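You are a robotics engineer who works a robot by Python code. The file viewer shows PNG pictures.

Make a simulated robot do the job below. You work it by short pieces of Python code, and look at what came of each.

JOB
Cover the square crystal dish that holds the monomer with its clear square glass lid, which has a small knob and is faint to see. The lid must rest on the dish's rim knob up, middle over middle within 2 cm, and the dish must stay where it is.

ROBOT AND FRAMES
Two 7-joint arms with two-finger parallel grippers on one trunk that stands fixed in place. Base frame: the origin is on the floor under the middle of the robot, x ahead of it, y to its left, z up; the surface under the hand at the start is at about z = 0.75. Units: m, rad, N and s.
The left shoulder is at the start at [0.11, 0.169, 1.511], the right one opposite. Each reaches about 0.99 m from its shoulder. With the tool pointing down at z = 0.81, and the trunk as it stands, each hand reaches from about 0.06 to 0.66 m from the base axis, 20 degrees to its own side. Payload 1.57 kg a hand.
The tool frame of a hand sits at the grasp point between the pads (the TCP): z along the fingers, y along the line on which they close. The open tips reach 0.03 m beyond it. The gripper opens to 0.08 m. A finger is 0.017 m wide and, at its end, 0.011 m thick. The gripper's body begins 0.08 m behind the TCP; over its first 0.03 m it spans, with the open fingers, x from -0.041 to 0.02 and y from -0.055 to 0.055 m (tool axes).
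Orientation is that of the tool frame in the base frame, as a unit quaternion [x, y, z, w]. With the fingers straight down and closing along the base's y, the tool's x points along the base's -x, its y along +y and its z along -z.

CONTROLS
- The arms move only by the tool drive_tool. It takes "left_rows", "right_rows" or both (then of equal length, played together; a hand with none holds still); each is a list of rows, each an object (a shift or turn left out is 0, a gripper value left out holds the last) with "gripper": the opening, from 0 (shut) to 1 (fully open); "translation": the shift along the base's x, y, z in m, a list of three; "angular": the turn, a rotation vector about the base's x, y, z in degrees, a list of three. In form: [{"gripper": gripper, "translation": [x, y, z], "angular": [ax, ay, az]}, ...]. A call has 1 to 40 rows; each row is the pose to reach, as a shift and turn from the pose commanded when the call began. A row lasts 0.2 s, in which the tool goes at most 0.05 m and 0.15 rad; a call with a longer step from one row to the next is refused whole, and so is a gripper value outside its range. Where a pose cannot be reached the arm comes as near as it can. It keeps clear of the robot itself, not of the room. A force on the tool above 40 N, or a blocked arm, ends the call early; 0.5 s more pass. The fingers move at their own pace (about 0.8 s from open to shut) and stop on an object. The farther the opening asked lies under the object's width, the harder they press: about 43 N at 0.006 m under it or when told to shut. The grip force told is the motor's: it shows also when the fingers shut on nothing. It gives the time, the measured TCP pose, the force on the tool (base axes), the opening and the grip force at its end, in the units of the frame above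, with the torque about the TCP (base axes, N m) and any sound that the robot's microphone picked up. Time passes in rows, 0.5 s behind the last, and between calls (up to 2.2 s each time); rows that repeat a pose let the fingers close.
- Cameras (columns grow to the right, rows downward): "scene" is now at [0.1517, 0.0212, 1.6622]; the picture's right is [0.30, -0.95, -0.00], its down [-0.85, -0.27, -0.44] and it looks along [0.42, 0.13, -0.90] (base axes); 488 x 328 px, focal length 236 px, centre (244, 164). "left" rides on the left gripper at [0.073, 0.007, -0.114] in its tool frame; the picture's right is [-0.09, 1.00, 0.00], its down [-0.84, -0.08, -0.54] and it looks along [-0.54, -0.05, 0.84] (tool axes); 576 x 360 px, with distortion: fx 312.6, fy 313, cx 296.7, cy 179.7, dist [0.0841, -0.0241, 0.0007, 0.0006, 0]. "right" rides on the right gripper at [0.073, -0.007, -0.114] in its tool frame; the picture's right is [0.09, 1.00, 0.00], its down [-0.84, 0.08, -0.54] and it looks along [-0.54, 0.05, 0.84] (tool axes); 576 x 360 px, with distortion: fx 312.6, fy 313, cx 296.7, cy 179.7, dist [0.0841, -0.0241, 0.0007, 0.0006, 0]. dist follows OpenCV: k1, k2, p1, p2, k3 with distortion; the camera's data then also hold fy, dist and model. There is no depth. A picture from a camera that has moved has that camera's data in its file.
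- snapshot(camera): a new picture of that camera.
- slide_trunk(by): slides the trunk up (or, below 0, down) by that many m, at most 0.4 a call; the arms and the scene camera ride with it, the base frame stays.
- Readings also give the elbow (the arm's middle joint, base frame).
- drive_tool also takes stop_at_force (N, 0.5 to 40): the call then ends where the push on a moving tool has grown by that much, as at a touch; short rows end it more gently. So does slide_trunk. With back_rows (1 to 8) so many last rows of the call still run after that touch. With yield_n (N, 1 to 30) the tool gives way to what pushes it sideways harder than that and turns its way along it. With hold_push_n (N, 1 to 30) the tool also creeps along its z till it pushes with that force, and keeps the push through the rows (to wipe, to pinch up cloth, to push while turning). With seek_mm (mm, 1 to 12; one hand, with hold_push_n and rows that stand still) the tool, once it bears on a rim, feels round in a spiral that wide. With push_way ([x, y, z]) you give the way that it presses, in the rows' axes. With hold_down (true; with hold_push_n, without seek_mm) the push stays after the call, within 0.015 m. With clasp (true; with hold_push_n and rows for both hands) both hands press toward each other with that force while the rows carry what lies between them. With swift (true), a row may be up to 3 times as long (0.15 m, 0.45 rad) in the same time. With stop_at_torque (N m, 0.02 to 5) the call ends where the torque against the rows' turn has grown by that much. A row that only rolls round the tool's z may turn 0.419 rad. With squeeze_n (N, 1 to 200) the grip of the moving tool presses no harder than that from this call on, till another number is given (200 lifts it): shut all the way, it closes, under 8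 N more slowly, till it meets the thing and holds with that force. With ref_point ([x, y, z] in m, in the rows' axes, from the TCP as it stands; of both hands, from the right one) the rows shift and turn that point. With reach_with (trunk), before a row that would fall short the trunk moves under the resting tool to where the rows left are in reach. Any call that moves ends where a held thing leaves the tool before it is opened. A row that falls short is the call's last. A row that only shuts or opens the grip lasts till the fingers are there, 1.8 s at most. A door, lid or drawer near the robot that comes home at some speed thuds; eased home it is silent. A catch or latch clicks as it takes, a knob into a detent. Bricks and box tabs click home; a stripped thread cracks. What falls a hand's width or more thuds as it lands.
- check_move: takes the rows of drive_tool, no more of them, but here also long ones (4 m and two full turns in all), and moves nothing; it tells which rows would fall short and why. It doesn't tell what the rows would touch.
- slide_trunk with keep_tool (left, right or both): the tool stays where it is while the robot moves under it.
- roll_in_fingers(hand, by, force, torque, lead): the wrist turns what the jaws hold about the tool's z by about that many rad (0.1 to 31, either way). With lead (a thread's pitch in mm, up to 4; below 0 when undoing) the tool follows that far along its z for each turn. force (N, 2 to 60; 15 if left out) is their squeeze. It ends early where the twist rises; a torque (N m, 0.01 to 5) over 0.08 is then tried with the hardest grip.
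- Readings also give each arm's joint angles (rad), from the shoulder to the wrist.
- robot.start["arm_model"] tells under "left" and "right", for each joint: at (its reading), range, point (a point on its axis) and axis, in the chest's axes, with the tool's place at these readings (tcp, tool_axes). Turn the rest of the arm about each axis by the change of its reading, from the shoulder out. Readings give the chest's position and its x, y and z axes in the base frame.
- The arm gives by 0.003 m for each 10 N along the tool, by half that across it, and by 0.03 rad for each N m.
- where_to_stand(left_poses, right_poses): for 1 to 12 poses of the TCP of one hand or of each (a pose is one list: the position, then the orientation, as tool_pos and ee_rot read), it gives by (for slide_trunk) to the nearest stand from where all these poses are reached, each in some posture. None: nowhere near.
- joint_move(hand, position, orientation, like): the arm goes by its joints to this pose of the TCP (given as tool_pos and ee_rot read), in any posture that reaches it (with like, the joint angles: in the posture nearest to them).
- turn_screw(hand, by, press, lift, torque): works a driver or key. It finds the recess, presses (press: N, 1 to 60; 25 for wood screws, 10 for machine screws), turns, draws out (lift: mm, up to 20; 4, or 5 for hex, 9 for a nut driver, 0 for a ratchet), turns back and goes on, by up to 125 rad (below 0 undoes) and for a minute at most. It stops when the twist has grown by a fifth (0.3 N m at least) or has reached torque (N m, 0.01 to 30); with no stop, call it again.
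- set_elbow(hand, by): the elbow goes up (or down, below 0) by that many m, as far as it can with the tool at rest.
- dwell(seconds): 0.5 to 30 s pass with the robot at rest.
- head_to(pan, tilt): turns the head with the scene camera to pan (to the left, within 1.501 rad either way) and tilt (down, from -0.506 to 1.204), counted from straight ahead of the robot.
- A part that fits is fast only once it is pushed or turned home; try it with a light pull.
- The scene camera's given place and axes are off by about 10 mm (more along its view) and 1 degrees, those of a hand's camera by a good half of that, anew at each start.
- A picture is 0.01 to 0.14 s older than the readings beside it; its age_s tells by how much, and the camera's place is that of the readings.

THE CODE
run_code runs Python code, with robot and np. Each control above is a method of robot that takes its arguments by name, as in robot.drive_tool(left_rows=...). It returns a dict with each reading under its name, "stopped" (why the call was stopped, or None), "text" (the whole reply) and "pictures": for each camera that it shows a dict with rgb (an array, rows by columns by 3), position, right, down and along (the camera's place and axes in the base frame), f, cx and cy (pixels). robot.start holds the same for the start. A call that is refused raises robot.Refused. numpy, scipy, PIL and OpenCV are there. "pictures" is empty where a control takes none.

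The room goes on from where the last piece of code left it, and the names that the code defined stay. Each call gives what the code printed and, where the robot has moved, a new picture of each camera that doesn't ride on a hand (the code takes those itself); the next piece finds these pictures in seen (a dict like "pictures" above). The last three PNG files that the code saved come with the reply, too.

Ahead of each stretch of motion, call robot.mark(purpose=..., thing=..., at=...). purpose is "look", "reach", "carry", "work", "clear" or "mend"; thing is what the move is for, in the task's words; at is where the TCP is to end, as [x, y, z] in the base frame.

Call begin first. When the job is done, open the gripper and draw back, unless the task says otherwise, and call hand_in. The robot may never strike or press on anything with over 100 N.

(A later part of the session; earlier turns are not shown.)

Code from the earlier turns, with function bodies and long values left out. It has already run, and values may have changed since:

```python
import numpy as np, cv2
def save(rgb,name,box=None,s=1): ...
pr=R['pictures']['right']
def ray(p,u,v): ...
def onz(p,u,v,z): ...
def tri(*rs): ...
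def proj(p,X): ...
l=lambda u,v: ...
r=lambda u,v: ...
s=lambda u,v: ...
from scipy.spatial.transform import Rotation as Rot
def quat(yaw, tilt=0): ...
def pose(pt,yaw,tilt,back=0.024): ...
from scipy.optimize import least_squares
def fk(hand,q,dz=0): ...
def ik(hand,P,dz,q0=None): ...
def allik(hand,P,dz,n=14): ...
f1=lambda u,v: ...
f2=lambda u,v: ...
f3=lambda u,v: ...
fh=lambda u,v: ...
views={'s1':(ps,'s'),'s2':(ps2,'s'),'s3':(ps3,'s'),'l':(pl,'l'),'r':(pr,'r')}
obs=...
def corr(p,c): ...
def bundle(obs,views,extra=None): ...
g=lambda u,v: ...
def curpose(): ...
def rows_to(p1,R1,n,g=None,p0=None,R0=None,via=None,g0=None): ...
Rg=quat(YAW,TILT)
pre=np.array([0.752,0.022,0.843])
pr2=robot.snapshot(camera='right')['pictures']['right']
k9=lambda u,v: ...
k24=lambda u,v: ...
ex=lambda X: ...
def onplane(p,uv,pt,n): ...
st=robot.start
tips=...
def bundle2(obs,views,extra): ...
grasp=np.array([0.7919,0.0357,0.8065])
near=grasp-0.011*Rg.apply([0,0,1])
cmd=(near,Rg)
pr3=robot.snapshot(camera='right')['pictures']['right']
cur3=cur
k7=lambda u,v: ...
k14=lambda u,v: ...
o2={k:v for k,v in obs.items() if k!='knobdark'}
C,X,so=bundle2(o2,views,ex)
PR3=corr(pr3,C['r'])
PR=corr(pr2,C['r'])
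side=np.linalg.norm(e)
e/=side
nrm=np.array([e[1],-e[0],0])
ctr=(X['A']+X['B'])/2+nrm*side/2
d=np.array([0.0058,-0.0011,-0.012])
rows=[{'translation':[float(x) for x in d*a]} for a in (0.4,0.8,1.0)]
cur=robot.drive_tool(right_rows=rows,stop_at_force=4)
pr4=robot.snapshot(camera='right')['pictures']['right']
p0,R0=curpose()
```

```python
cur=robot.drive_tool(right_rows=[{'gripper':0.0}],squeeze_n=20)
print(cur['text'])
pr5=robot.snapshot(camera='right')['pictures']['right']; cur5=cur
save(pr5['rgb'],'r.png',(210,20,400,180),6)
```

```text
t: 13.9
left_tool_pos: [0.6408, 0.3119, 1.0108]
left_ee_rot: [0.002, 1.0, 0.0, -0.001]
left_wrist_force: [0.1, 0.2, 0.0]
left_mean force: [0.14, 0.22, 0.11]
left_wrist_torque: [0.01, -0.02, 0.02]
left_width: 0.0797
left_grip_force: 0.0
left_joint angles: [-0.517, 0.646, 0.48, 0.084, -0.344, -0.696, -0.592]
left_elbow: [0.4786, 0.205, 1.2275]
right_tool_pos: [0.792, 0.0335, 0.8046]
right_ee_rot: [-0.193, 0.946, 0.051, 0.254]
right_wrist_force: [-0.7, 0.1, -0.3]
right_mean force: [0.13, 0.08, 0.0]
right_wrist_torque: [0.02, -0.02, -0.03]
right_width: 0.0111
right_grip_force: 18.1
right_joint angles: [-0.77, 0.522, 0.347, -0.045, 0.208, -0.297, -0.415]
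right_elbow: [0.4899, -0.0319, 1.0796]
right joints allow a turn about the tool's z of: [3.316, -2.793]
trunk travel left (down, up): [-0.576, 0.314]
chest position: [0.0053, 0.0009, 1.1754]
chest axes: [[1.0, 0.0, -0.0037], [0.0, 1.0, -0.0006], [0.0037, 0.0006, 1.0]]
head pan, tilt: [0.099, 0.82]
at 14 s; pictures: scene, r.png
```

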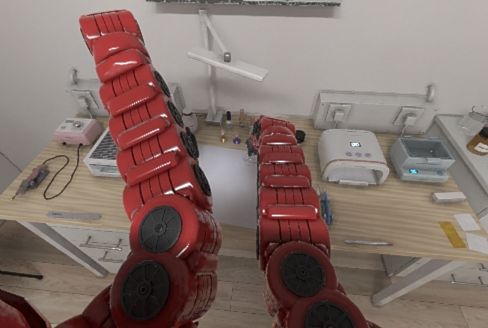

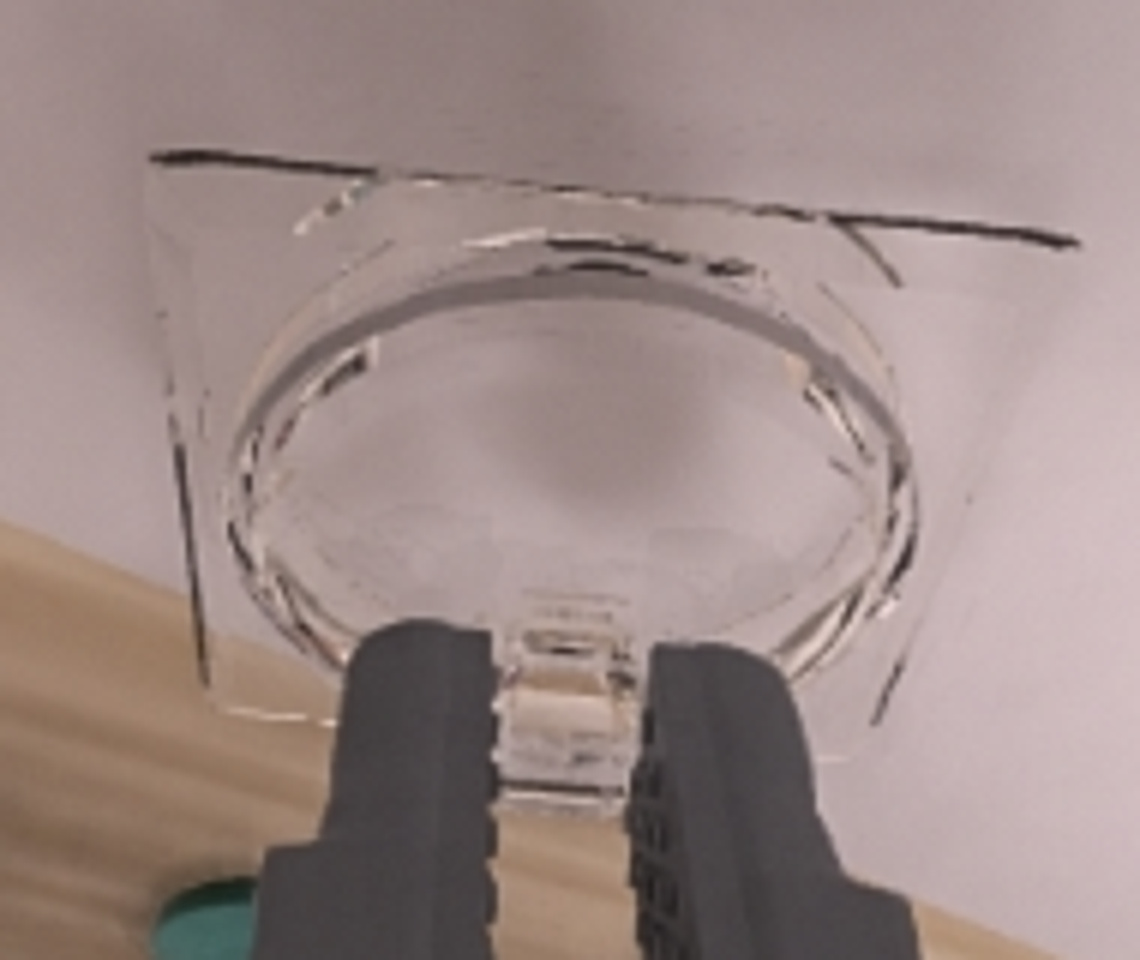

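```python
p0,R0=curpose(); Pg,Rgr=p0.copy(),R0
lid_ctr=np.array([0.8052,0.0390,X['mat'][2]])   # lid's bottom middle, as gripped
lid_in_tool=R0.inv().apply(lid_ctr-p0); print(lid_in_tool)
fl,fr=X['dishFL'],X['dishFR']; e=(fl-fr); ds=np.linalg.norm(e); e/=ds; dn=np.array([e[1],-e[0],0]); dyaw=np.degrees(np.arctan2(dn[1],dn[0]))
dish=(fl+fr)/2-dn*ds/2; print(ds,dyaw,dish)
Rd=Rot.from_euler('z',dyaw-23,degrees=True)*R0
place=dish-Rd.apply(lid_in_tool); print('place',place)
for M,my in (([0.73,0.012,0.85],16),([0.715,0.005,0.85],14),([0.70,0.0,0.85],12),([0.70,-0.02,0.85],15),([0.68,-0.02,0.85],12)):
    RM=Rot.from_euler('z',my-23,degrees=True)*R0
    rows=rows_to(M,RM,7,via=p0+[-0.01,-0.003,0.045])
    print(M,robot.check_move(right_rows=rows)['text'])
    PM=[*map(float,M),*map(float,RM.as_quat())]
    print(robot.where_to_stand(right_poses=[PM,[*map(float,place+[0,0,.04]),*map(float,Rd.as_quat())],[*map(float,place),*map(float,Rd.as_quat())]])['text'])
    for dz in (-0.08,-0.04,0):
        q,er,pts=ik('right',np.array(PM),dz,cur['right_joint angles'])
        q2,er2,pts2=ik('right',np.r_[place+[0,0,.035],Rd.as_quat()],dz,q)
        q3,er3,pts3=ik('right',np.r_[place,Rd.as_quat()],dz,q2)
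        print('   ',dz,round(er,4),q.round(2),round(er2,4),q2.round(2),round(er3,4),q3.round(2))
```

```text
[ 0.0123 -0.      0.0498]
0.06973384385787659 -16.375739362105264 [ 0.56   -0.0464  0.7934]
place [ 0.5463 -0.0423  0.8426]
[0.73, 0.012, 0.85] every row is in reach
by: 0.0
    -0.08 0.0 [-0.85  0.45  0.39 -0.08  0.4  -0.21 -0.42] 0.0185 [-1.41  0.54  0.63 -0.3  -1.54 -0.11  1.92] 0.0076 [-1.54  0.45  0.63 -0.26 -1.23 -0.03  1.83]
    -0.04 0.0 [-0.75  0.41  0.3  -0.04  0.38 -0.21 -0.31] 0.0048 [-1.55  0.44  0.63 -0.26 -1.21 -0.02  1.84] 0.0 [-1.53  0.38  0.55 -0.25 -1.07  0.    1.89]
    0 0.0 [-0.48  0.35  0.1   0.04  0.11 -0.24 -0.01] 0.0 [-1.26  0.45  0.58 -0.26  0.19  0.01  0.26] 0.0 [-1.17  0.41  0.47 -0.25  0.22  0.02  0.39]
[0.715, 0.005, 0.85] every row is in reach
by: 0.0
    -0.08 0.0 [-0.93  0.46  0.45 -0.1   0.44 -0.19 -0.48] 0.0185 [-1.41  0.54  0.63 -0.3  -1.54 -0.11  1.92] 0.0076 [-1.54  0.45  0.63 -0.26 -1.23 -0.03  1.83]
    -0.04 0.0 [-0.83  0.42  0.36 -0.07  0.47 -0.18 -0.4 ] 0.0048 [-1.55  0.44  0.63 -0.26 -1.21 -0.02  1.84] 0.0 [-1.53  0.38  0.55 -0.25 -1.07  0.    1.89]
    0 0.0 [-0.7   0.37  0.25 -0.02  0.34 -0.2  -0.18] 0.0 [-1.2   0.45  0.55 -0.27  0.24  0.03  0.18] 0.0 [-1.12  0.41  0.45 -0.25  0.27  0.03  0.32]
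[0.7, 0.0, 0.85] every row is in reach
by: 0.0
    -0.08 0.0 [-1.    0.46  0.5  -0.12  0.48 -0.18 -0.52] 0.0185 [-1.41  0.54  0.63 -0.3  -1.54 -0.11  1.92] 0.0076 [-1.54  0.45  0.63 -0.26 -1.23 -0.03  1.83]
    -0.04 0.0 [-0.92  0.42  0.42 -0.09  0.56 -0.17 -0.47] 0.0048 [-1.55  0.44  0.63 -0.26 -1.21 -0.02  1.84] 0.0 [-1.53  0.38  0.55 -0.25 -1.07  0.    1.89]
    0 0.0 [-0.79  0.38  0.31 -0.06  0.46 -0.17 -0.29] 0.0 [-1.17  0.46  0.54 -0.28  0.26  0.04  0.16] 0.0 [-1.1   0.42  0.44 -0.26  0.28  0.04  0.3 ]
[0.7, -0.02, 0.85] every row is in reach
by: 0.0
    -0.08 0.0 [-1.03  0.45  0.55 -0.11  0.63 -0.2  -0.72] 0.0185 [-1.41  0.54  0.63 -0.3  -1.54 -0.11  1.92] 0.0076 [-1.54  0.45  0.63 -0.26 -1.23 -0.03  1.83]
    -0.04 0.0 [-0.97  0.39  0.48 -0.08  0.73 -0.2  -0.67] 0.0048 [-1.55  0.44  0.63 -0.26 -1.2  -0.02  1.84] 0.0 [-1.53  0.38  0.55 -0.25 -1.07  0.    1.89]
    0 0.0 [-0.82  0.36  0.37 -0.05  0.68 -0.18 -0.55] 0.0 [-1.16  0.46  0.53 -0.28  0.27  0.04  0.15] 0.0 [-1.09  0.42  0.44 -0.26  0.29  0.04  0.29]
[0.68, -0.02, 0.85] every row is in reach
by: 0.0
    -0.08 0.0 [-1.13  0.44  0.61 -0.12  0.66 -0.19 -0.72] 0.0185 [-1.41  0.54  0.63 -0.3  -1.54 -0.11  1.92] 0.0076 [-1.54  0.45  0.63 -0.26 -1.23 -0.03  1.83]
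    -0.04 0.0 [-1.1   0.38  0.55 -0.1   0.82 -0.19 -0.68] 0.0048 [-1.55  0.44  0.63 -0.26 -1.2  -0.02  1.84] 0.0 [-1.53  0.38  0.55 -0.25 -1.07  0.    1.89]
    0 0.0 [-1.    0.34  0.46 -0.07  0.82 -0.18 -0.57] 0.0 [-1.19  0.45  0.55 -0.27  0.25  0.04  0.17] 0.0 [-1.12  0.41  0.45 -0.26  0.27  0.04  0.31]
at 14 s; pictures: scene
```

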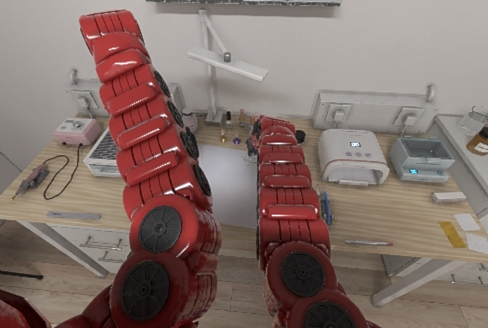

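```python
above=place+[0,0,0.032]
rows=rows_to(above,Rd,14,via=p0+[-0.02,-0.008,0.085])
print(robot.check_move(right_rows=rows)['text'])
rows2=rows+[{'translation':[float(x) for x in place-p0],'angular':rows[-1]['angular']}]
print(robot.check_move(right_rows=rows2)['text'])
```

```text
every row is in reach
every row is in reach
at 14 s; pictures: scene
```

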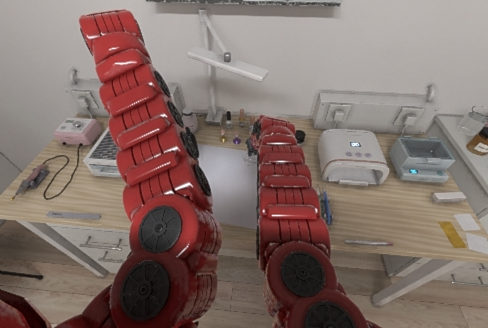

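```python
M=np.array([0.70,-0.003,0.855]); RM=Rot.from_euler('z',10-23,degrees=True)*Rgr
rows=rows_to(M,RM,9,via=p0+[-0.006,-0.002,0.05])
print(robot.check_move(right_rows=rows)['text'])
robot.mark(purpose="carry",thing="glass lid to the crystal dish",at=[float(x) for x in place])
cur=robot.drive_tool(right_rows=rows); cmd=(M,RM)
print(cur['text'])
pr6=robot.snapshot(camera='right')['pictures']['right']; cur6=cur
save(pr6['rgb'],'r.png',(210,20,400,180),6)
save(pr6['rgb'],'r2.png',s=2)
```

```text
every row is in reach
t: 17.4
left_tool_pos: [0.6408, 0.3121, 1.0107]
left_ee_rot: [0.002, 1.0, 0.0, -0.001]
left_wrist_force: [-0.2, 0.1, -0.8]
left_wrist_torque: [0.03, 0.02, 0.01]
left_width: 0.0797
left_grip_force: 0.0
left_joint angles: [-0.513, 0.649, 0.478, 0.08, -0.351, -0.696, -0.59]
left_elbow: [0.48, 0.2064, 1.2291]
right_tool_pos: [0.7076, -0.0006, 0.8553]
right_ee_rot: [-0.087, 0.961, 0.02, 0.261]
right_wrist_force: [0.2, -0.3, -0.5]
right_wrist_torque: [-0.03, -0.01, 0.0]
right_width: 0.0
right_grip_force: 0.0
right_joint angles: [-0.675, 0.26, 0.415, 0.375, 0.562, -0.602, 0.316]
right_elbow: [0.4311, -0.1117, 0.9854]
right joints allow a turn about the tool's z of: [2.967, -3.316]
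trunk travel left (down, up): [-0.574, 0.316]
chest position: [0.0037, 0.0002, 1.1748]
chest axes: [[1.0, 0.0, -0.0035], [0.0, 1.0, -0.0007], [0.0035, 0.0007, 1.0]]
head pan, tilt: [0.099, 0.82]
stopped in row 9 (right hand): the held thing left the tool; the commanded pose is now the measured one
at 17 s; pictures: scene, r.png, r2.png
```

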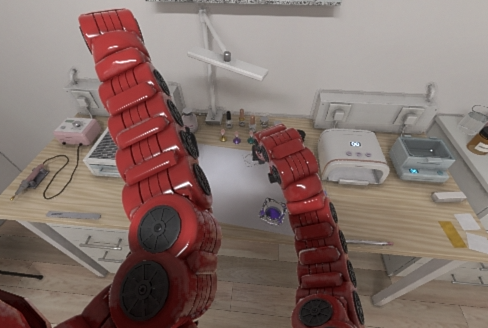

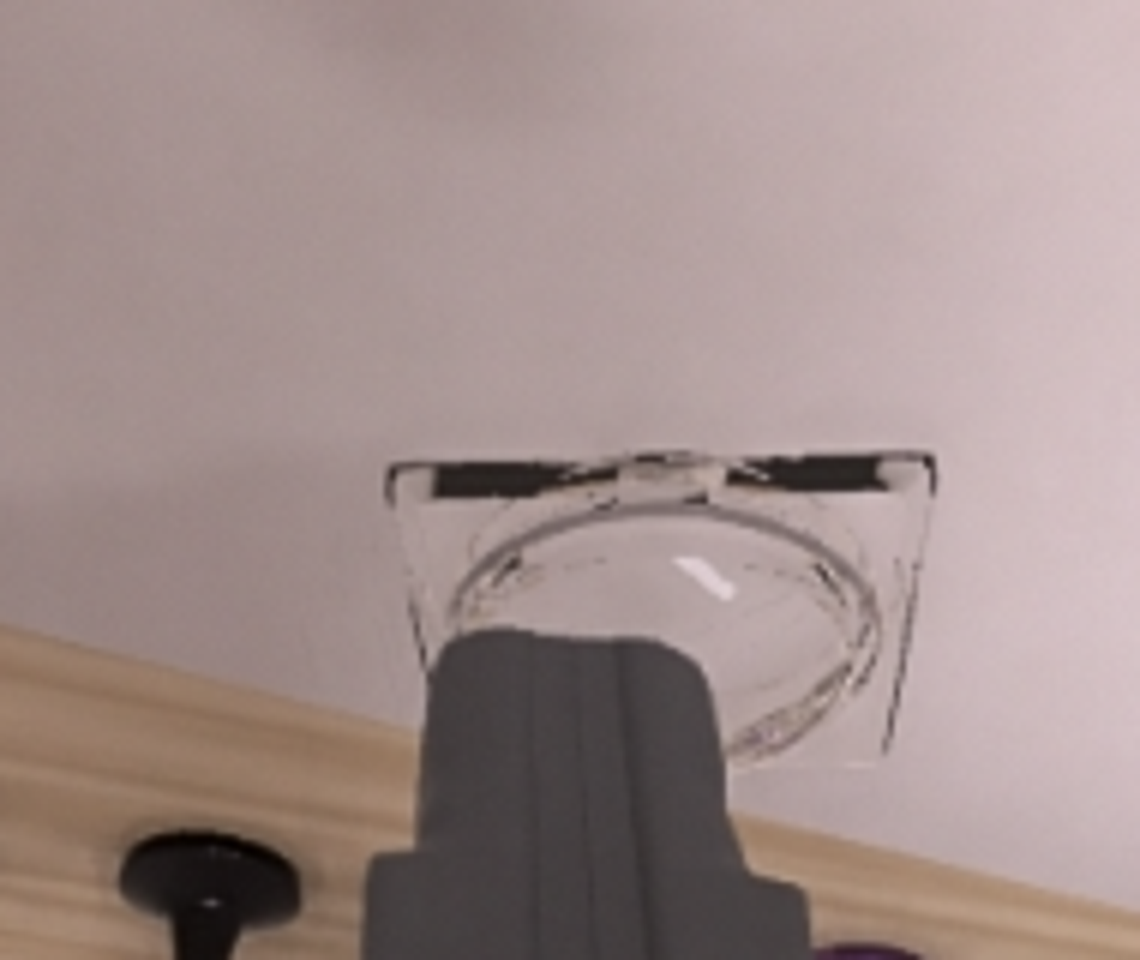

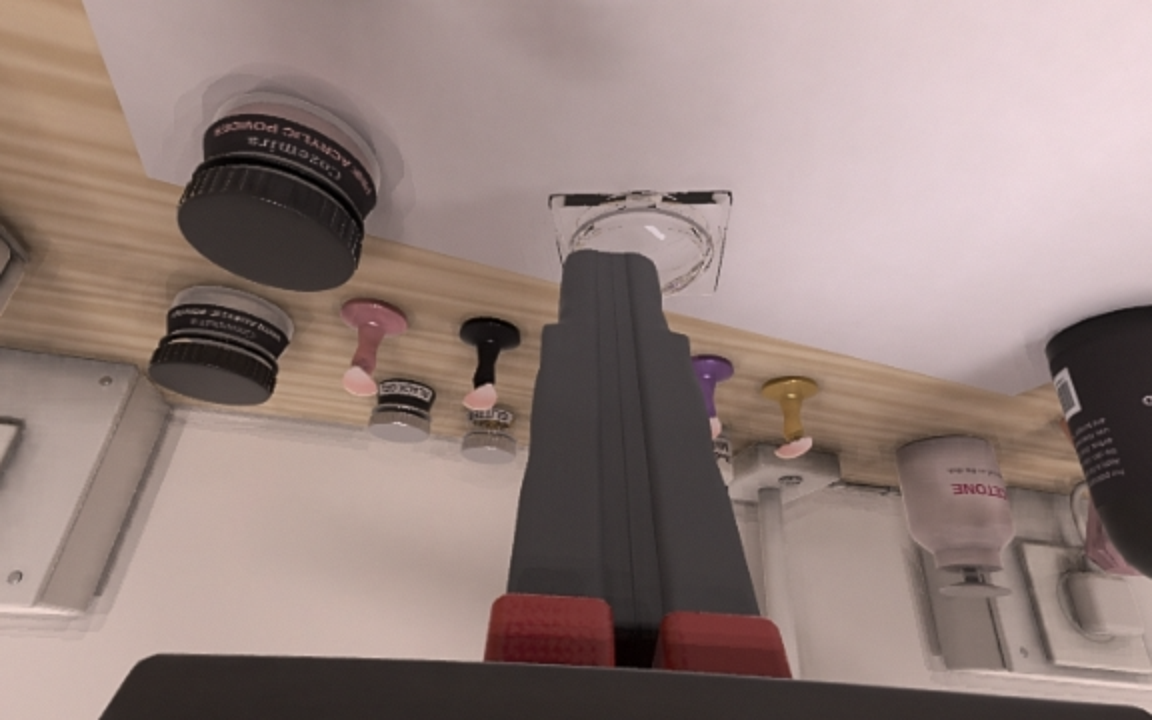

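```python
k6=lambda u,v:(210+u/6-.5,20+v/6-.5)
PR6=corr(pr6,C['r']); PR5=corr(pr5,C['r']); PR4=corr(pr4,C['r'])
for z in (0.755,0.759):
    a=onz(PR6,*k6(388,466),z); b=onz(PR6,*k6(935,454),z); c=onz(PR6,*k6(882,765),z)
    e=b-a; sd=np.linalg.norm(e); e/=sd; n_=np.array([e[1],-e[0],0])
    print(z,a,b,c,sd,np.degrees(np.arctan2(n_[1],n_[0])),(a+b)/2+n_*sd/2)
    a=onz(PR5,*k6(148,157),z); b=onz(PR5,*k6(1082,243),z); c=onz(PR5,*k6(212,712),z)
    e=b-a; sd=np.linalg.norm(e); e/=sd; n_=np.array([e[1],-e[0],0])
    print(' gripped',a,b,c,sd,np.degrees(np.arctan2(n_[1],n_[0])),(a+b)/2+n_*sd/2)
for nm,uv in (('pink',fh(375,318)),('black',fh(490,334)),('gold',fh(789,389)),('mat',fh(147,178))):
    print(nm,proj(PR6,X[nm]),uv)
ps4=robot.snapshot(camera='scene')['pictures']['scene']
save(ps4['rgb'],'s.png',(200,110,320,240),8)
pl2=robot.snapshot(camera='left')['pictures']['left']
save(pl2['rgb'],'l.png',(30,110,190,240),7)
```

```text
0.755 [ 0.7802 -0.008   0.755 ] [0.7572 0.0559 0.755 ] [0.8231 0.079  0.755 ] 0.06787093273872158 19.773230935151155 [0.8006 0.0354 0.755 ]
 gripped [ 0.7919 -0.006   0.755 ] [0.7645 0.0574 0.755 ] [0.8577 0.0212 0.755 ] 0.06906493838705494 23.352277948602335 [0.8099 0.0394 0.755 ]
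0.759 [ 0.7756 -0.0086  0.759 ] [0.7532 0.0537 0.759 ] [0.8174 0.0763 0.759 ] 0.0661927569748257 19.77323093515116 [0.7955 0.0338 0.759 ]
 gripped [ 0.7883 -0.0066  0.759 ] [0.7619 0.0546 0.759 ] [0.8518 0.0197 0.759 ] 0.06662974393320384 23.352277948602325 [0.8057 0.0372 0.759 ]
pink [186.7809 159.6334] (187.0, 158.5)
black [244.7935 168.0563] (244.5, 166.5)
gold [395.0654 196.7515] (394.0, 194.0)
mat [74.4571 90.2037] (73.0, 88.5)
at 17 s; pictures: s.png, l.png
```

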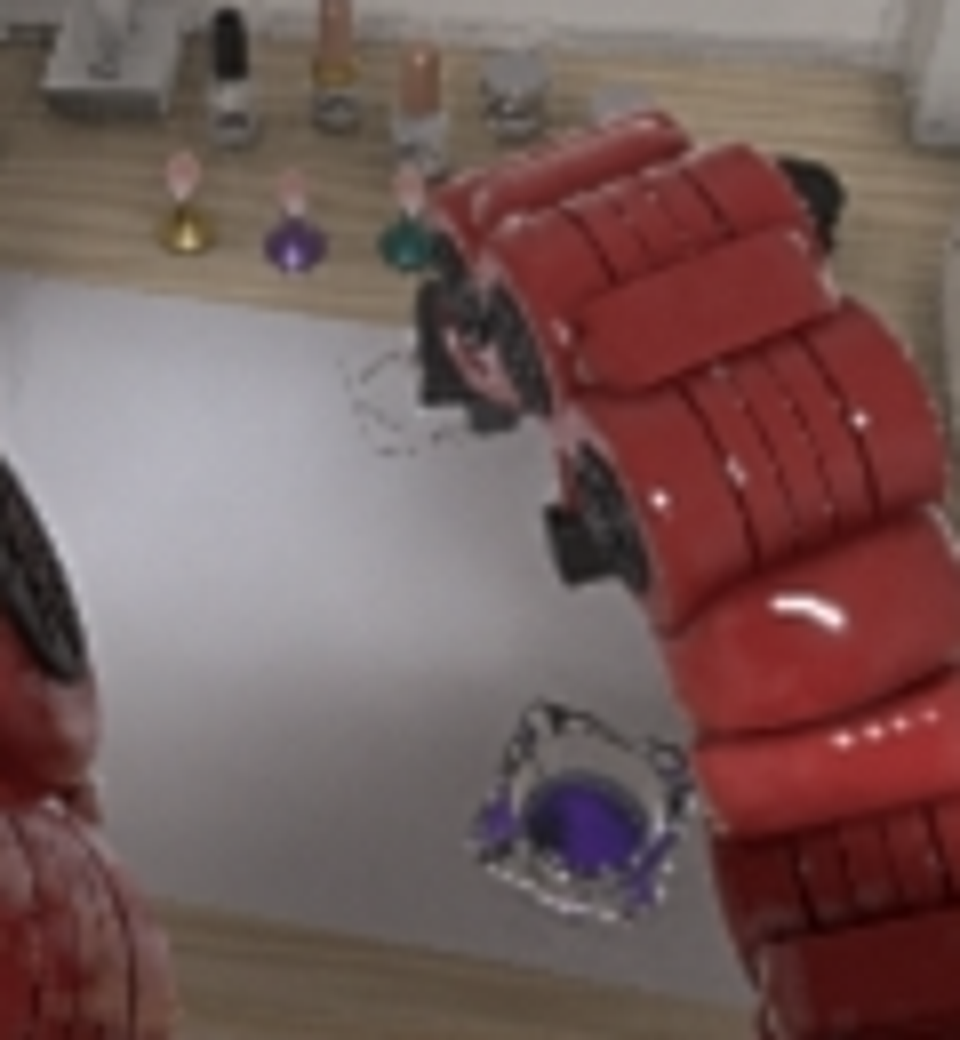

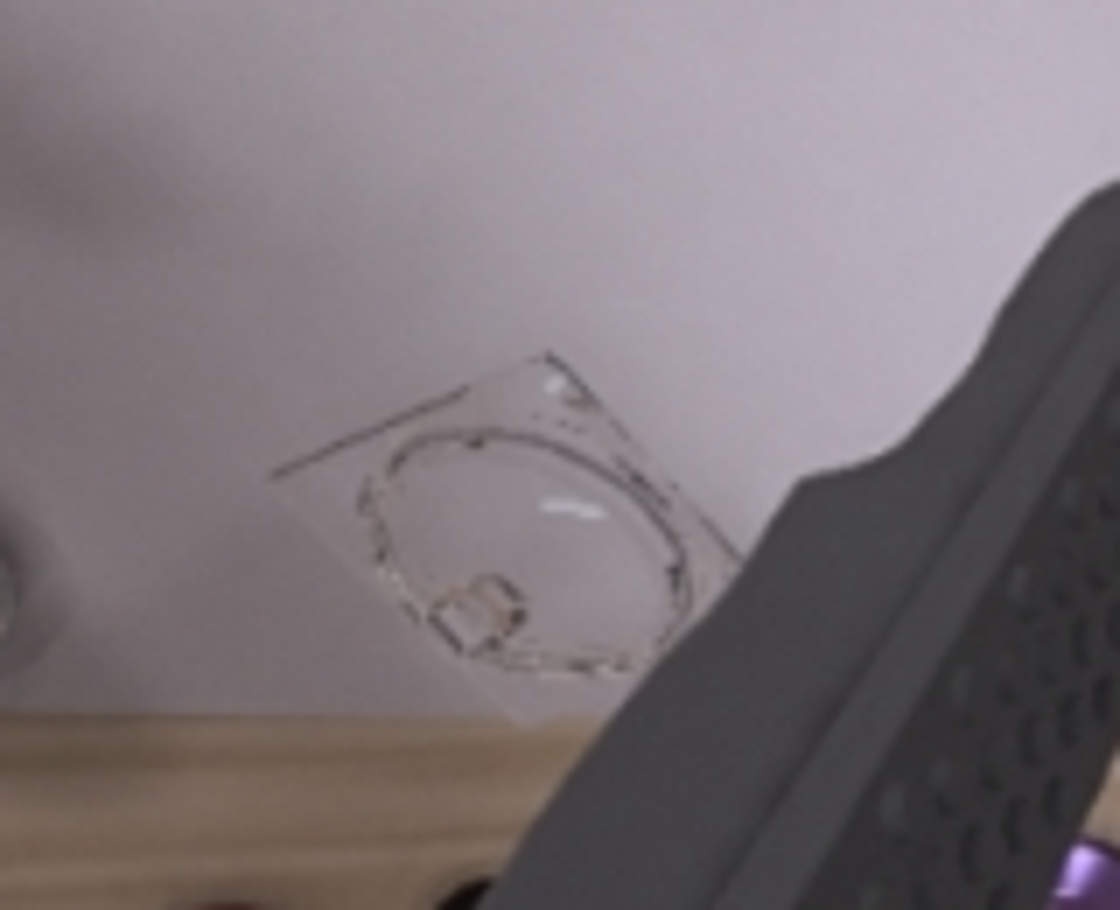

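```python
save(pr['rgb'],'a.png',(195,105,255,165),14)
save(pr['rgb'],'b.png',(365,120,425,180),14)
save(pr5['rgb'],'c.png',(270,105,340,165),16)
```

```text
at 17 s; pictures: a.png, b.png, c.png
```

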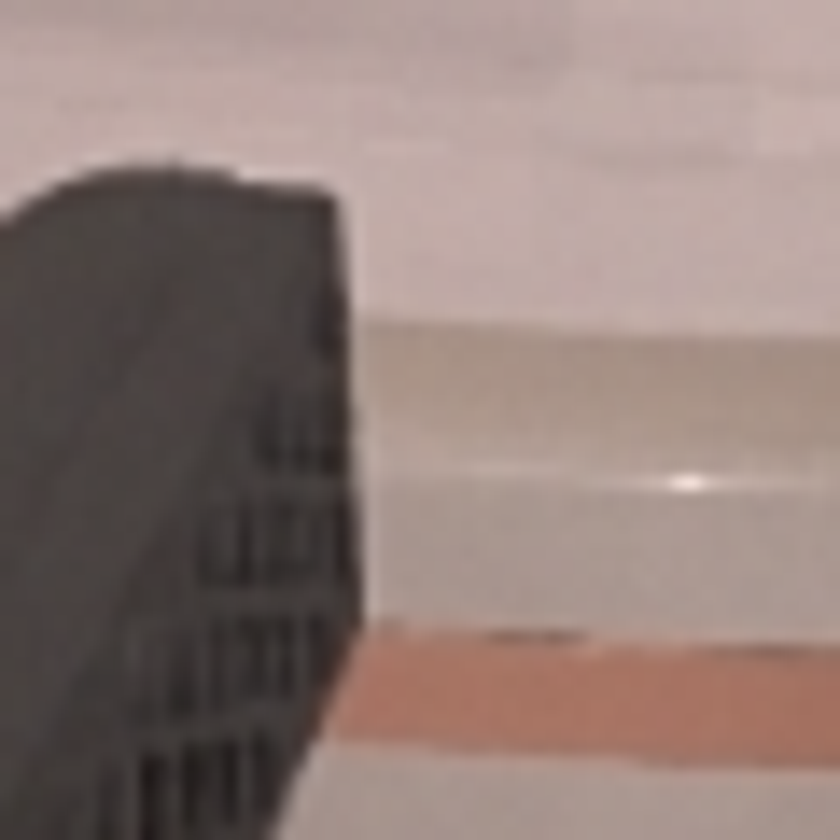

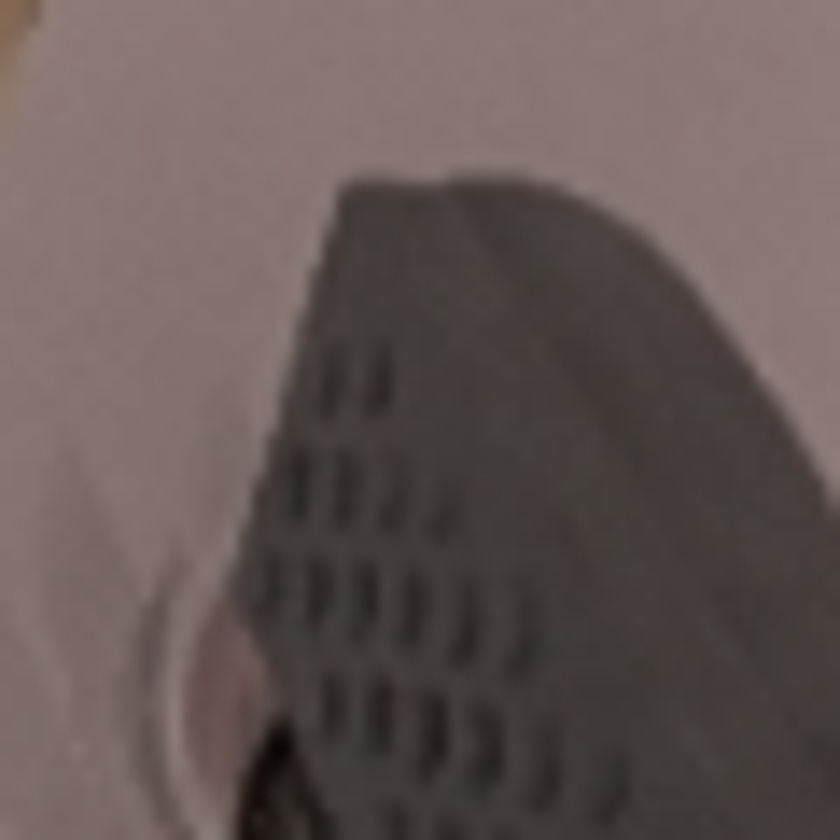

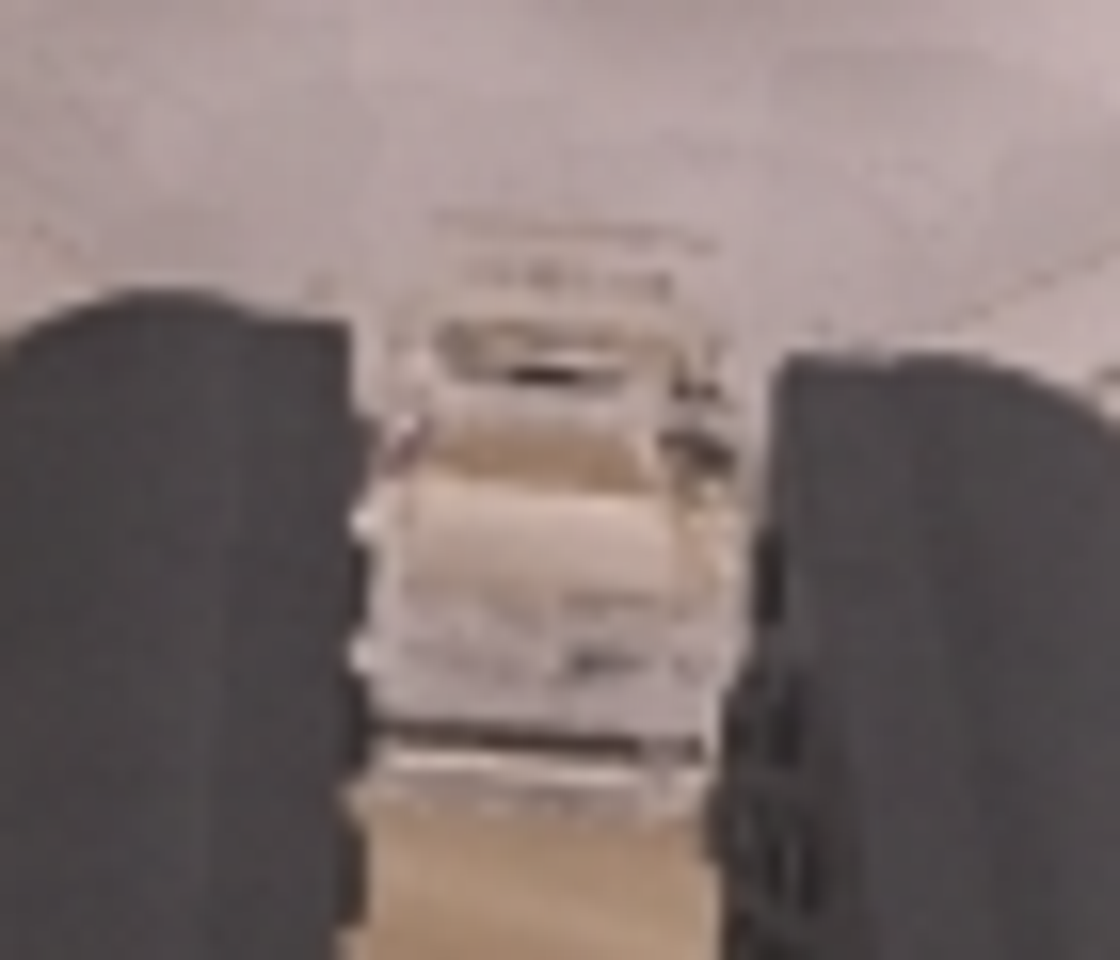

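```python
save(pr4['rgb'],'a.png',s=2.5)
save(pr6['rgb'],'b.png',(265,85,385,160),10)
save(pr3['rgb'],'c.png',s=2.5)
```

```text
at 17 s; pictures: a.png, b.png, c.png
```

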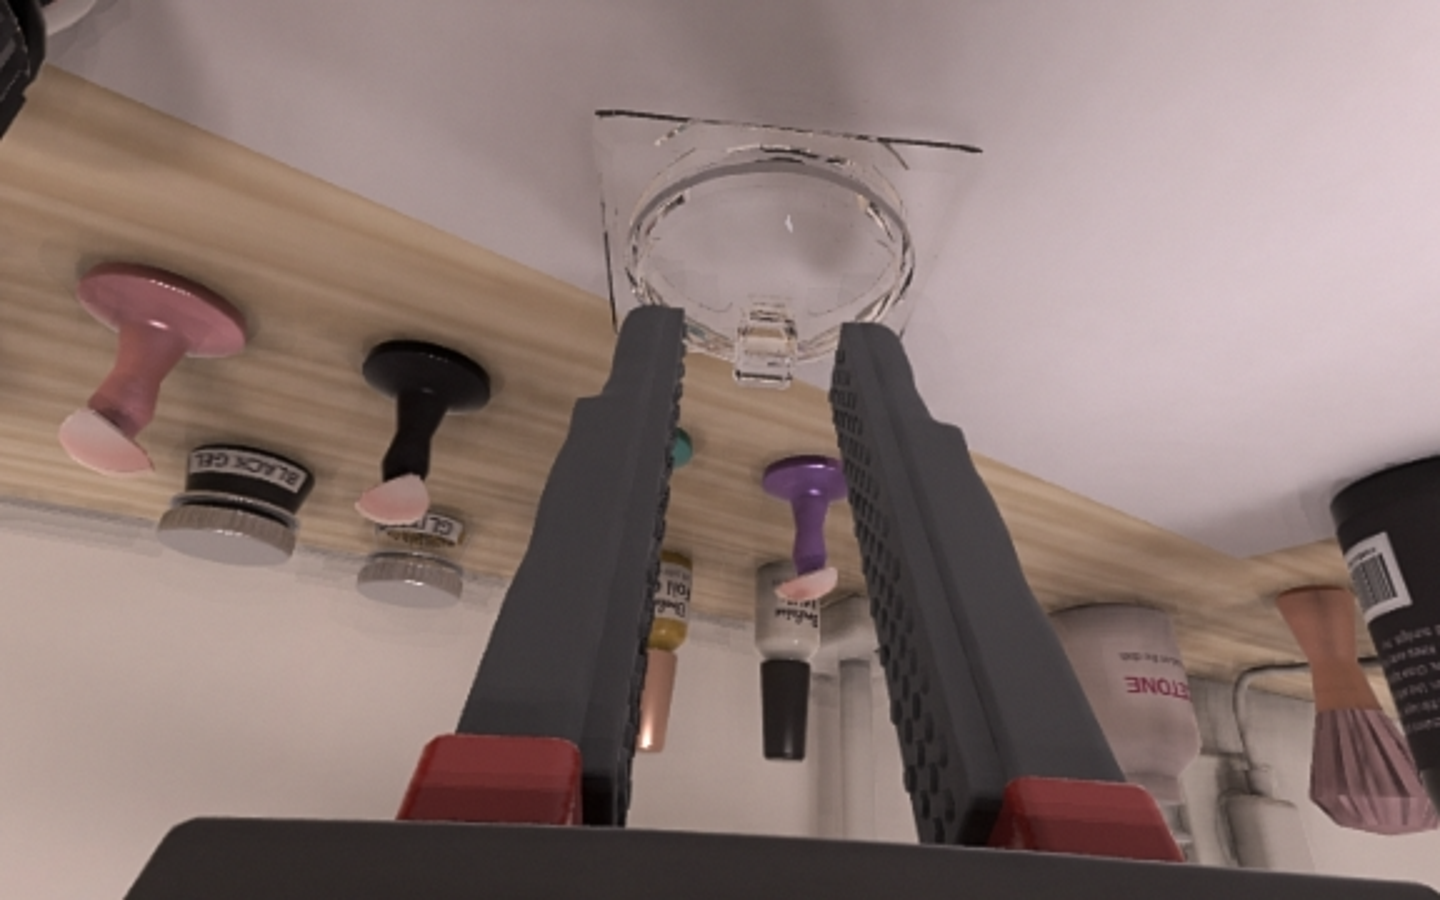

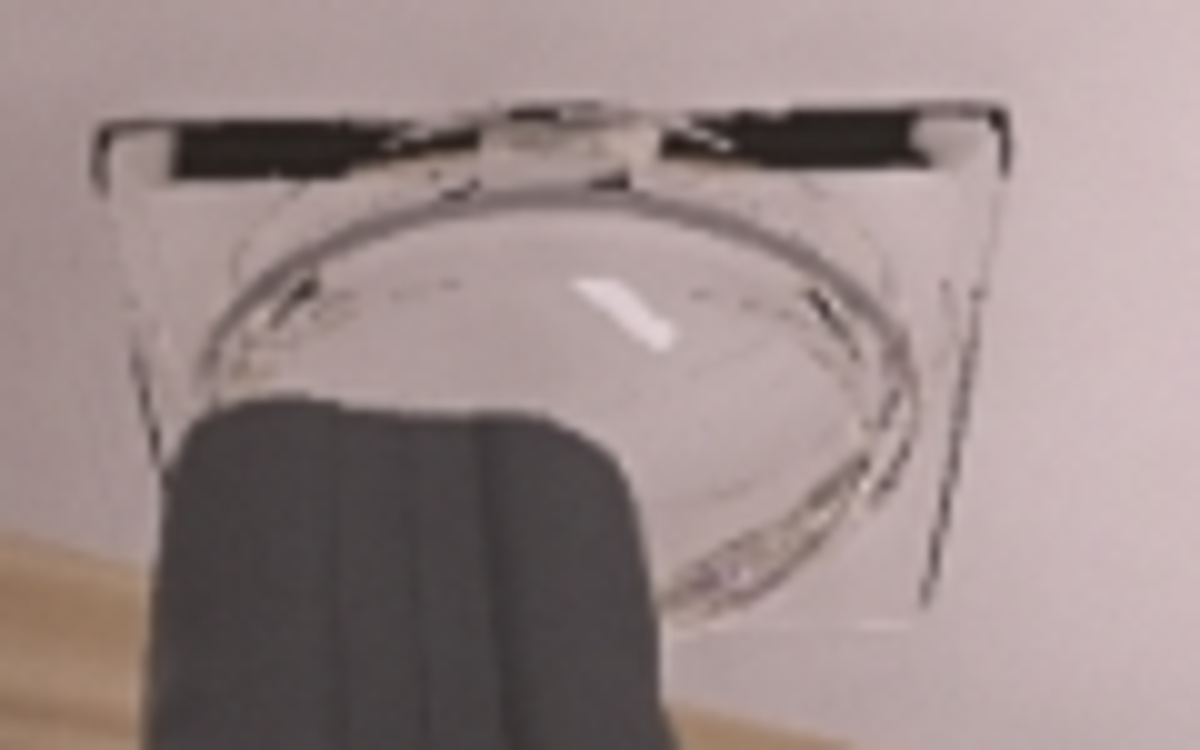

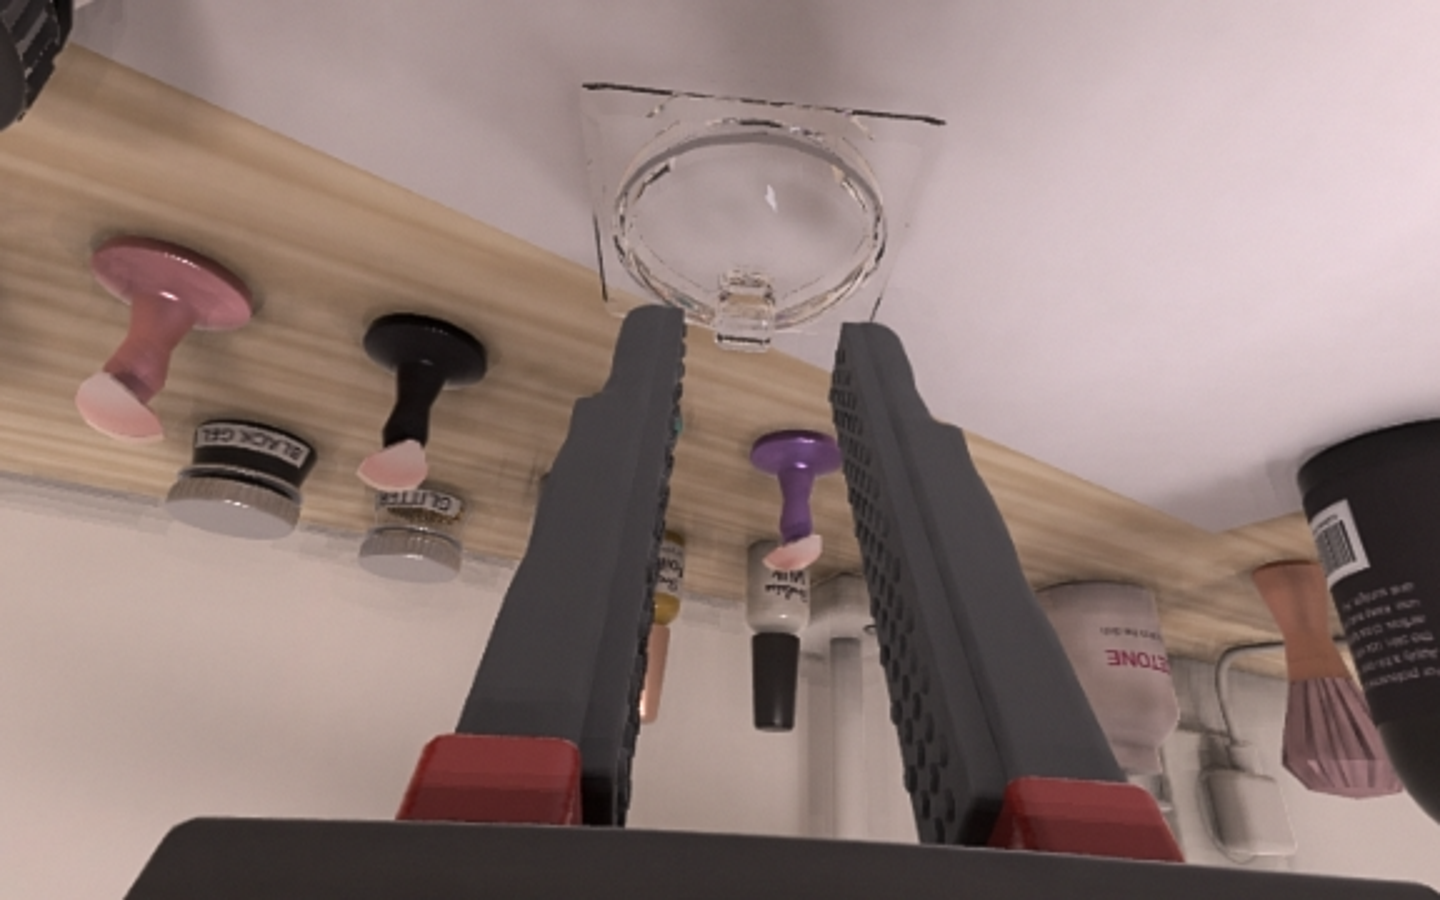

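```python
f25=lambda u,v:(u/2.5-.5,v/2.5-.5)
views.update({'r4':(pr4,'r'),'r6':(pr6,'r'),'l2':(pl2,'l')})
o3={k:dict(v) for k,v in o2.items()}
o3['A']['r3']=f25(583,86); o3['A']['r4']=k6(167,150); o3['B']['r4']=k6(1099,242)
o3['knob']['r4']=k6(573,755)
o3['pink'].update({'r3':f25(172,284),'r4':f25(162,310),'r6':fh(375,318)})
o3['black'].update({'r3':f25(426,350),'r4':f25(427,376),'r6':fh(490,334)})
o3['gold']['r6']=fh(789,389); o3['mat']['r6']=fh(147,178)
o3['mat2']={'l':fh(597,428),'r2':fh(918,407),'r3':f25(1215,533),'r4':f25(1240,557),'r6':fh(1016,395)}
k10=lambda u,v:(265+u/10-.5,85+v/10-.5); l7=lambda u,v:(30+u/7-.5,110+v/7-.5)
o3['A2']={'r6':k10(95,122),'l2':l7(270,477)}; o3['B2']={'r6':k10(1008,105),'l2':l7(548,353)}
ta=lambda u,v:(195+u/14-.5,105+v/14-.5); tb=lambda u,v:(365+u/14-.5,120+v/14-.5); tc=lambda u,v:(270+u/16-.5,105+v/16-.5)
def PQ(c,h='right'): return np.array(c[h+'_tool_pos']),Rot.from_quat(c[h+'_ee_rot'])
views['r5']=(pr5,'r')
TP=[('r',*PQ(st),0.0799,1,ta(335,190),tb(342,180)),('r',*PQ(st),0.0799,-1,ta(362,625),tb(228,610)),
    ('r2',tips[0][1],tips[0][2],0.0399,1,k9(243,655),k9(1020,720)),('r3',*PQ(cur3),0.0286,1,k14(122,325),k14(1005,408)),
    ('r5',*PQ(cur5),0.0111,1,tc(350,322),tc(780,358)),('l',*PQ(st,'left'),0.0797,1,fh(413,270),fh(754,242)),('l',*PQ(st,'left'),0.0797,-1,fh(428,328),fh(752,303))]
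def bundle3(obs,views,extra,zs=0.0015):
    names=list(obs); X0=[tri(*[ray(views[v][0],*uv) for v,uv in obs[n].items()])[0] for n in names]
    vs=list(views); nv=len(vs)
    def unpack(x): return {'s':x[:6],'l':x[6:12],'r':x[12:18]},dict(zip(names,x[21+6*nv:].reshape(-1,3)))
    def f(x):
        C,X=unpack(x); res=list(x[18:21]/np.array([.001,.0015,zs]))
        for k,sc in (('s',1),('l',.6),('r',.6)):
            res+=list(C[k][:3]/(0.012*sc))+list(C[k][3:]/(0.007*sc))
        D=dict(zip(vs,x[21:21+6*nv].reshape(-1,6)))
        res+=list(np.ravel([D[v]/np.array([.001]*3+[.0004]*3) for v in vs]))
        V={v:corr(p,C[k]+D[v]) for v,(p,k) in views.items()}
        for n in names:
            for v,uv in obs[n].items(): res+=list((proj(V[v],X[n])-uv)/0.5)
        for v,p_,R_,w,sx,a,b in TP:
            Vv=corr(views[v][0],C[views[v][1]])
            for sg,uv in ((-1,a),(1,b)):
                res+=list((proj(Vv,p_+R_.apply([sx*(0.0085+x[18]),sg*(w/2+x[19]),0.03+x[20]]))-uv)/0.7)
        return np.array(res+extra(X))
    so=least_squares(f,np.r_[np.zeros(21+6*nv),np.ravel(X0)],loss='soft_l1',x_scale=0.001,max_nfev=40)
    return (*unpack(so.x),so)
ex3=lambda X:[(X['gold'][2]-X['pink'][2])/.001,(X['purple'][2]-X['pink'][2])/.001,(X['black'][2]-X['pink'][2])/.001,(X['A'][2]-X['B'][2])/.0005,(X['A'][2]-X['A2'][2])/.0005,(X['A'][2]-X['B2'][2])/.0005,(X['mat'][2]-X['mat2'][2])/.001,(X['dishFL'][2]-X['dishFR'][2])/.001]
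for zs in (0.001,0.01):
    C3,X3,so=bundle3(o3,views,ex3,zs)
    print(zs,C3,so.x[18:21],so.cost)
    for k in ('A','B','A2','B2','knob','mat','mat2','pink','dishFL','dishFR'): print(' ',k,X3[k])
    p5,R5=PQ(cur5); print(' knob top in tool',R5.inv().apply(X3['knob']-p5))
```

```text
0.001 {'s': array([-0.019 ,  0.0063,  0.01  , -0.0018,  0.0045, -0.0012]), 'l': array([-0.0047, -0.0036, -0.0023,  0.0037,  0.0004,  0.0051]), 'r': array([-0.0098, -0.0032,  0.0017, -0.0034,  0.0016,  0.0043])} [-0.0005  0.0012 -0.    ] 80.30170466574512
  A [ 0.7881 -0.0039  0.7579]
  B [0.7622 0.0575 0.7581]
  A2 [ 0.7773 -0.008   0.7577]
  B2 [0.7552 0.0548 0.7578]
  knob [0.8059 0.0396 0.7841]
  mat [ 0.8234 -0.1544  0.7533]
  mat2 [0.8746 0.2933 0.7515]
  pink [ 0.9032 -0.0776  0.7547]
  dishFL [ 0.6034 -0.023   0.7922]
  dishFR [ 0.5836 -0.0901  0.7922]
 knob top in tool [-0.0029  0.0002  0.0253]
0.01 {'s': array([-0.0143,  0.0066,  0.009 , -0.0024,  0.0087,  0.0001]), 'l': array([-0.0059, -0.0018, -0.0018,  0.0034,  0.0007,  0.005 ]), 'r': array([-0.0113, -0.0019,  0.0016, -0.0035,  0.0017,  0.005 ])} [-0.0005  0.001  -0.001 ] 81.70660763436166
  A [ 0.7888 -0.0035  0.758 ]
  B [0.7628 0.0579 0.7582]
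  A2 [ 0.7781 -0.0076  0.7577]
  B2 [0.7559 0.0552 0.7579]
  knob [0.8064 0.04   0.7843]
  mat [ 0.8242 -0.1538  0.7533]
  mat2 [0.875  0.2938 0.7519]
  pink [ 0.9032 -0.0769  0.7553]
  dishFL [ 0.6118 -0.0232  0.7786]
  dishFR [ 0.5917 -0.0916  0.7786]
 knob top in tool [-0.0036  0.0004  0.0255]
at 17 s; pictures: none, as the robot has not moved
```

```python
C3,X3,so=bundle3(o3,views,ex3,0.001)
e=X3['B2']-X3['A2']; e[2]=0; side=np.linalg.norm(e); e/=side; nrm=np.array([e[1],-e[0],0]); ctr=(X3['A2']+X3['B2'])/2+nrm*side/2
lyaw=np.degrees(np.arctan2(nrm[1],nrm[0])); print(ctr,lyaw)
Rg=quat(lyaw,29)
low=np.array([ctr[0],ctr[1],0.7715])-0.0025*nrm
grasp=low-Rg.apply([0.0085,0,0.03]); near=grasp+[0,0,0.011]-0.002*nrm
print(grasp,near)
p0,R0=curpose()
rows=rows_to(near,Rg,9,via=near-0.02*nrm+[0,0,0.025])
for i,rw in enumerate(rows): rw['gripper']=0.32
print(robot.check_move(right_rows=rows+[{'translation':[float(x) for x in grasp-p0-[0,0,.003]],'angular':rows[-1]['angular']}])['text'])
robot.mark(purpose="mend",thing="glass lid's knob, gripped anew after it slipped",at=[float(x) for x in grasp])
cur=robot.drive_tool(right_rows=rows); cur7=cur
print(cur['text'])
pr7=robot.snapshot(camera='right')['pictures']['right']
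save(pr7['rgb'],'r.png',(210,20,400,180),6)
PR7=corr(pr7,C3['r'])
print([(proj(PR7,X3[k])+.5-[210,20])*6 for k in ('A2','B2')])
```

```text
[0.7976 0.0345 0.7578] 19.400757874402544
[0.7886 0.0313 0.8019] [0.7867 0.0306 0.8129]
every row is in reach
t: 19.6
left_tool_pos: [0.6406, 0.312, 1.0109]
left_ee_rot: [0.002, 1.0, 0.0, -0.001]
left_wrist_force: [0.2, 0.6, 1.1]
left_wrist_torque: [0.04, -0.02, -0.04]
left_width: 0.0797
left_grip_force: 0.2
left_joint angles: [-0.515, 0.649, 0.478, 0.082, -0.351, -0.696, -0.59]
left_elbow: [0.48, 0.2064, 1.2291]
right_tool_pos: [0.7865, 0.0314, 0.8133]
right_ee_rot: [-0.166, 0.954, 0.044, 0.247]
right_wrist_force: [0.1, -1.2, -0.1]
right_wrist_torque: [0.01, -0.02, 0.01]
right_width: 0.0259
right_grip_force: 0.0
right_joint angles: [-0.705, 0.412, 0.302, 0.126, 0.283, -0.429, -0.178]
right_elbow: [0.4777, -0.0454, 1.026]
right joints allow a turn about the tool's z of: [3.316, -3.142]
trunk travel left (down, up): [-0.574, 0.316]
chest position: [0.0038, -0.0, 1.1748]
chest axes: [[1.0, 0.0001, -0.0035], [-0.0001, 1.0, -0.0006], [0.0035, 0.0006, 1.0]]
head pan, tilt: [0.099, 0.82]
[array([143.561 ,  32.3204]), array([1061.255 ,  127.0731])]
at 20 s; pictures: scene, r.png
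```

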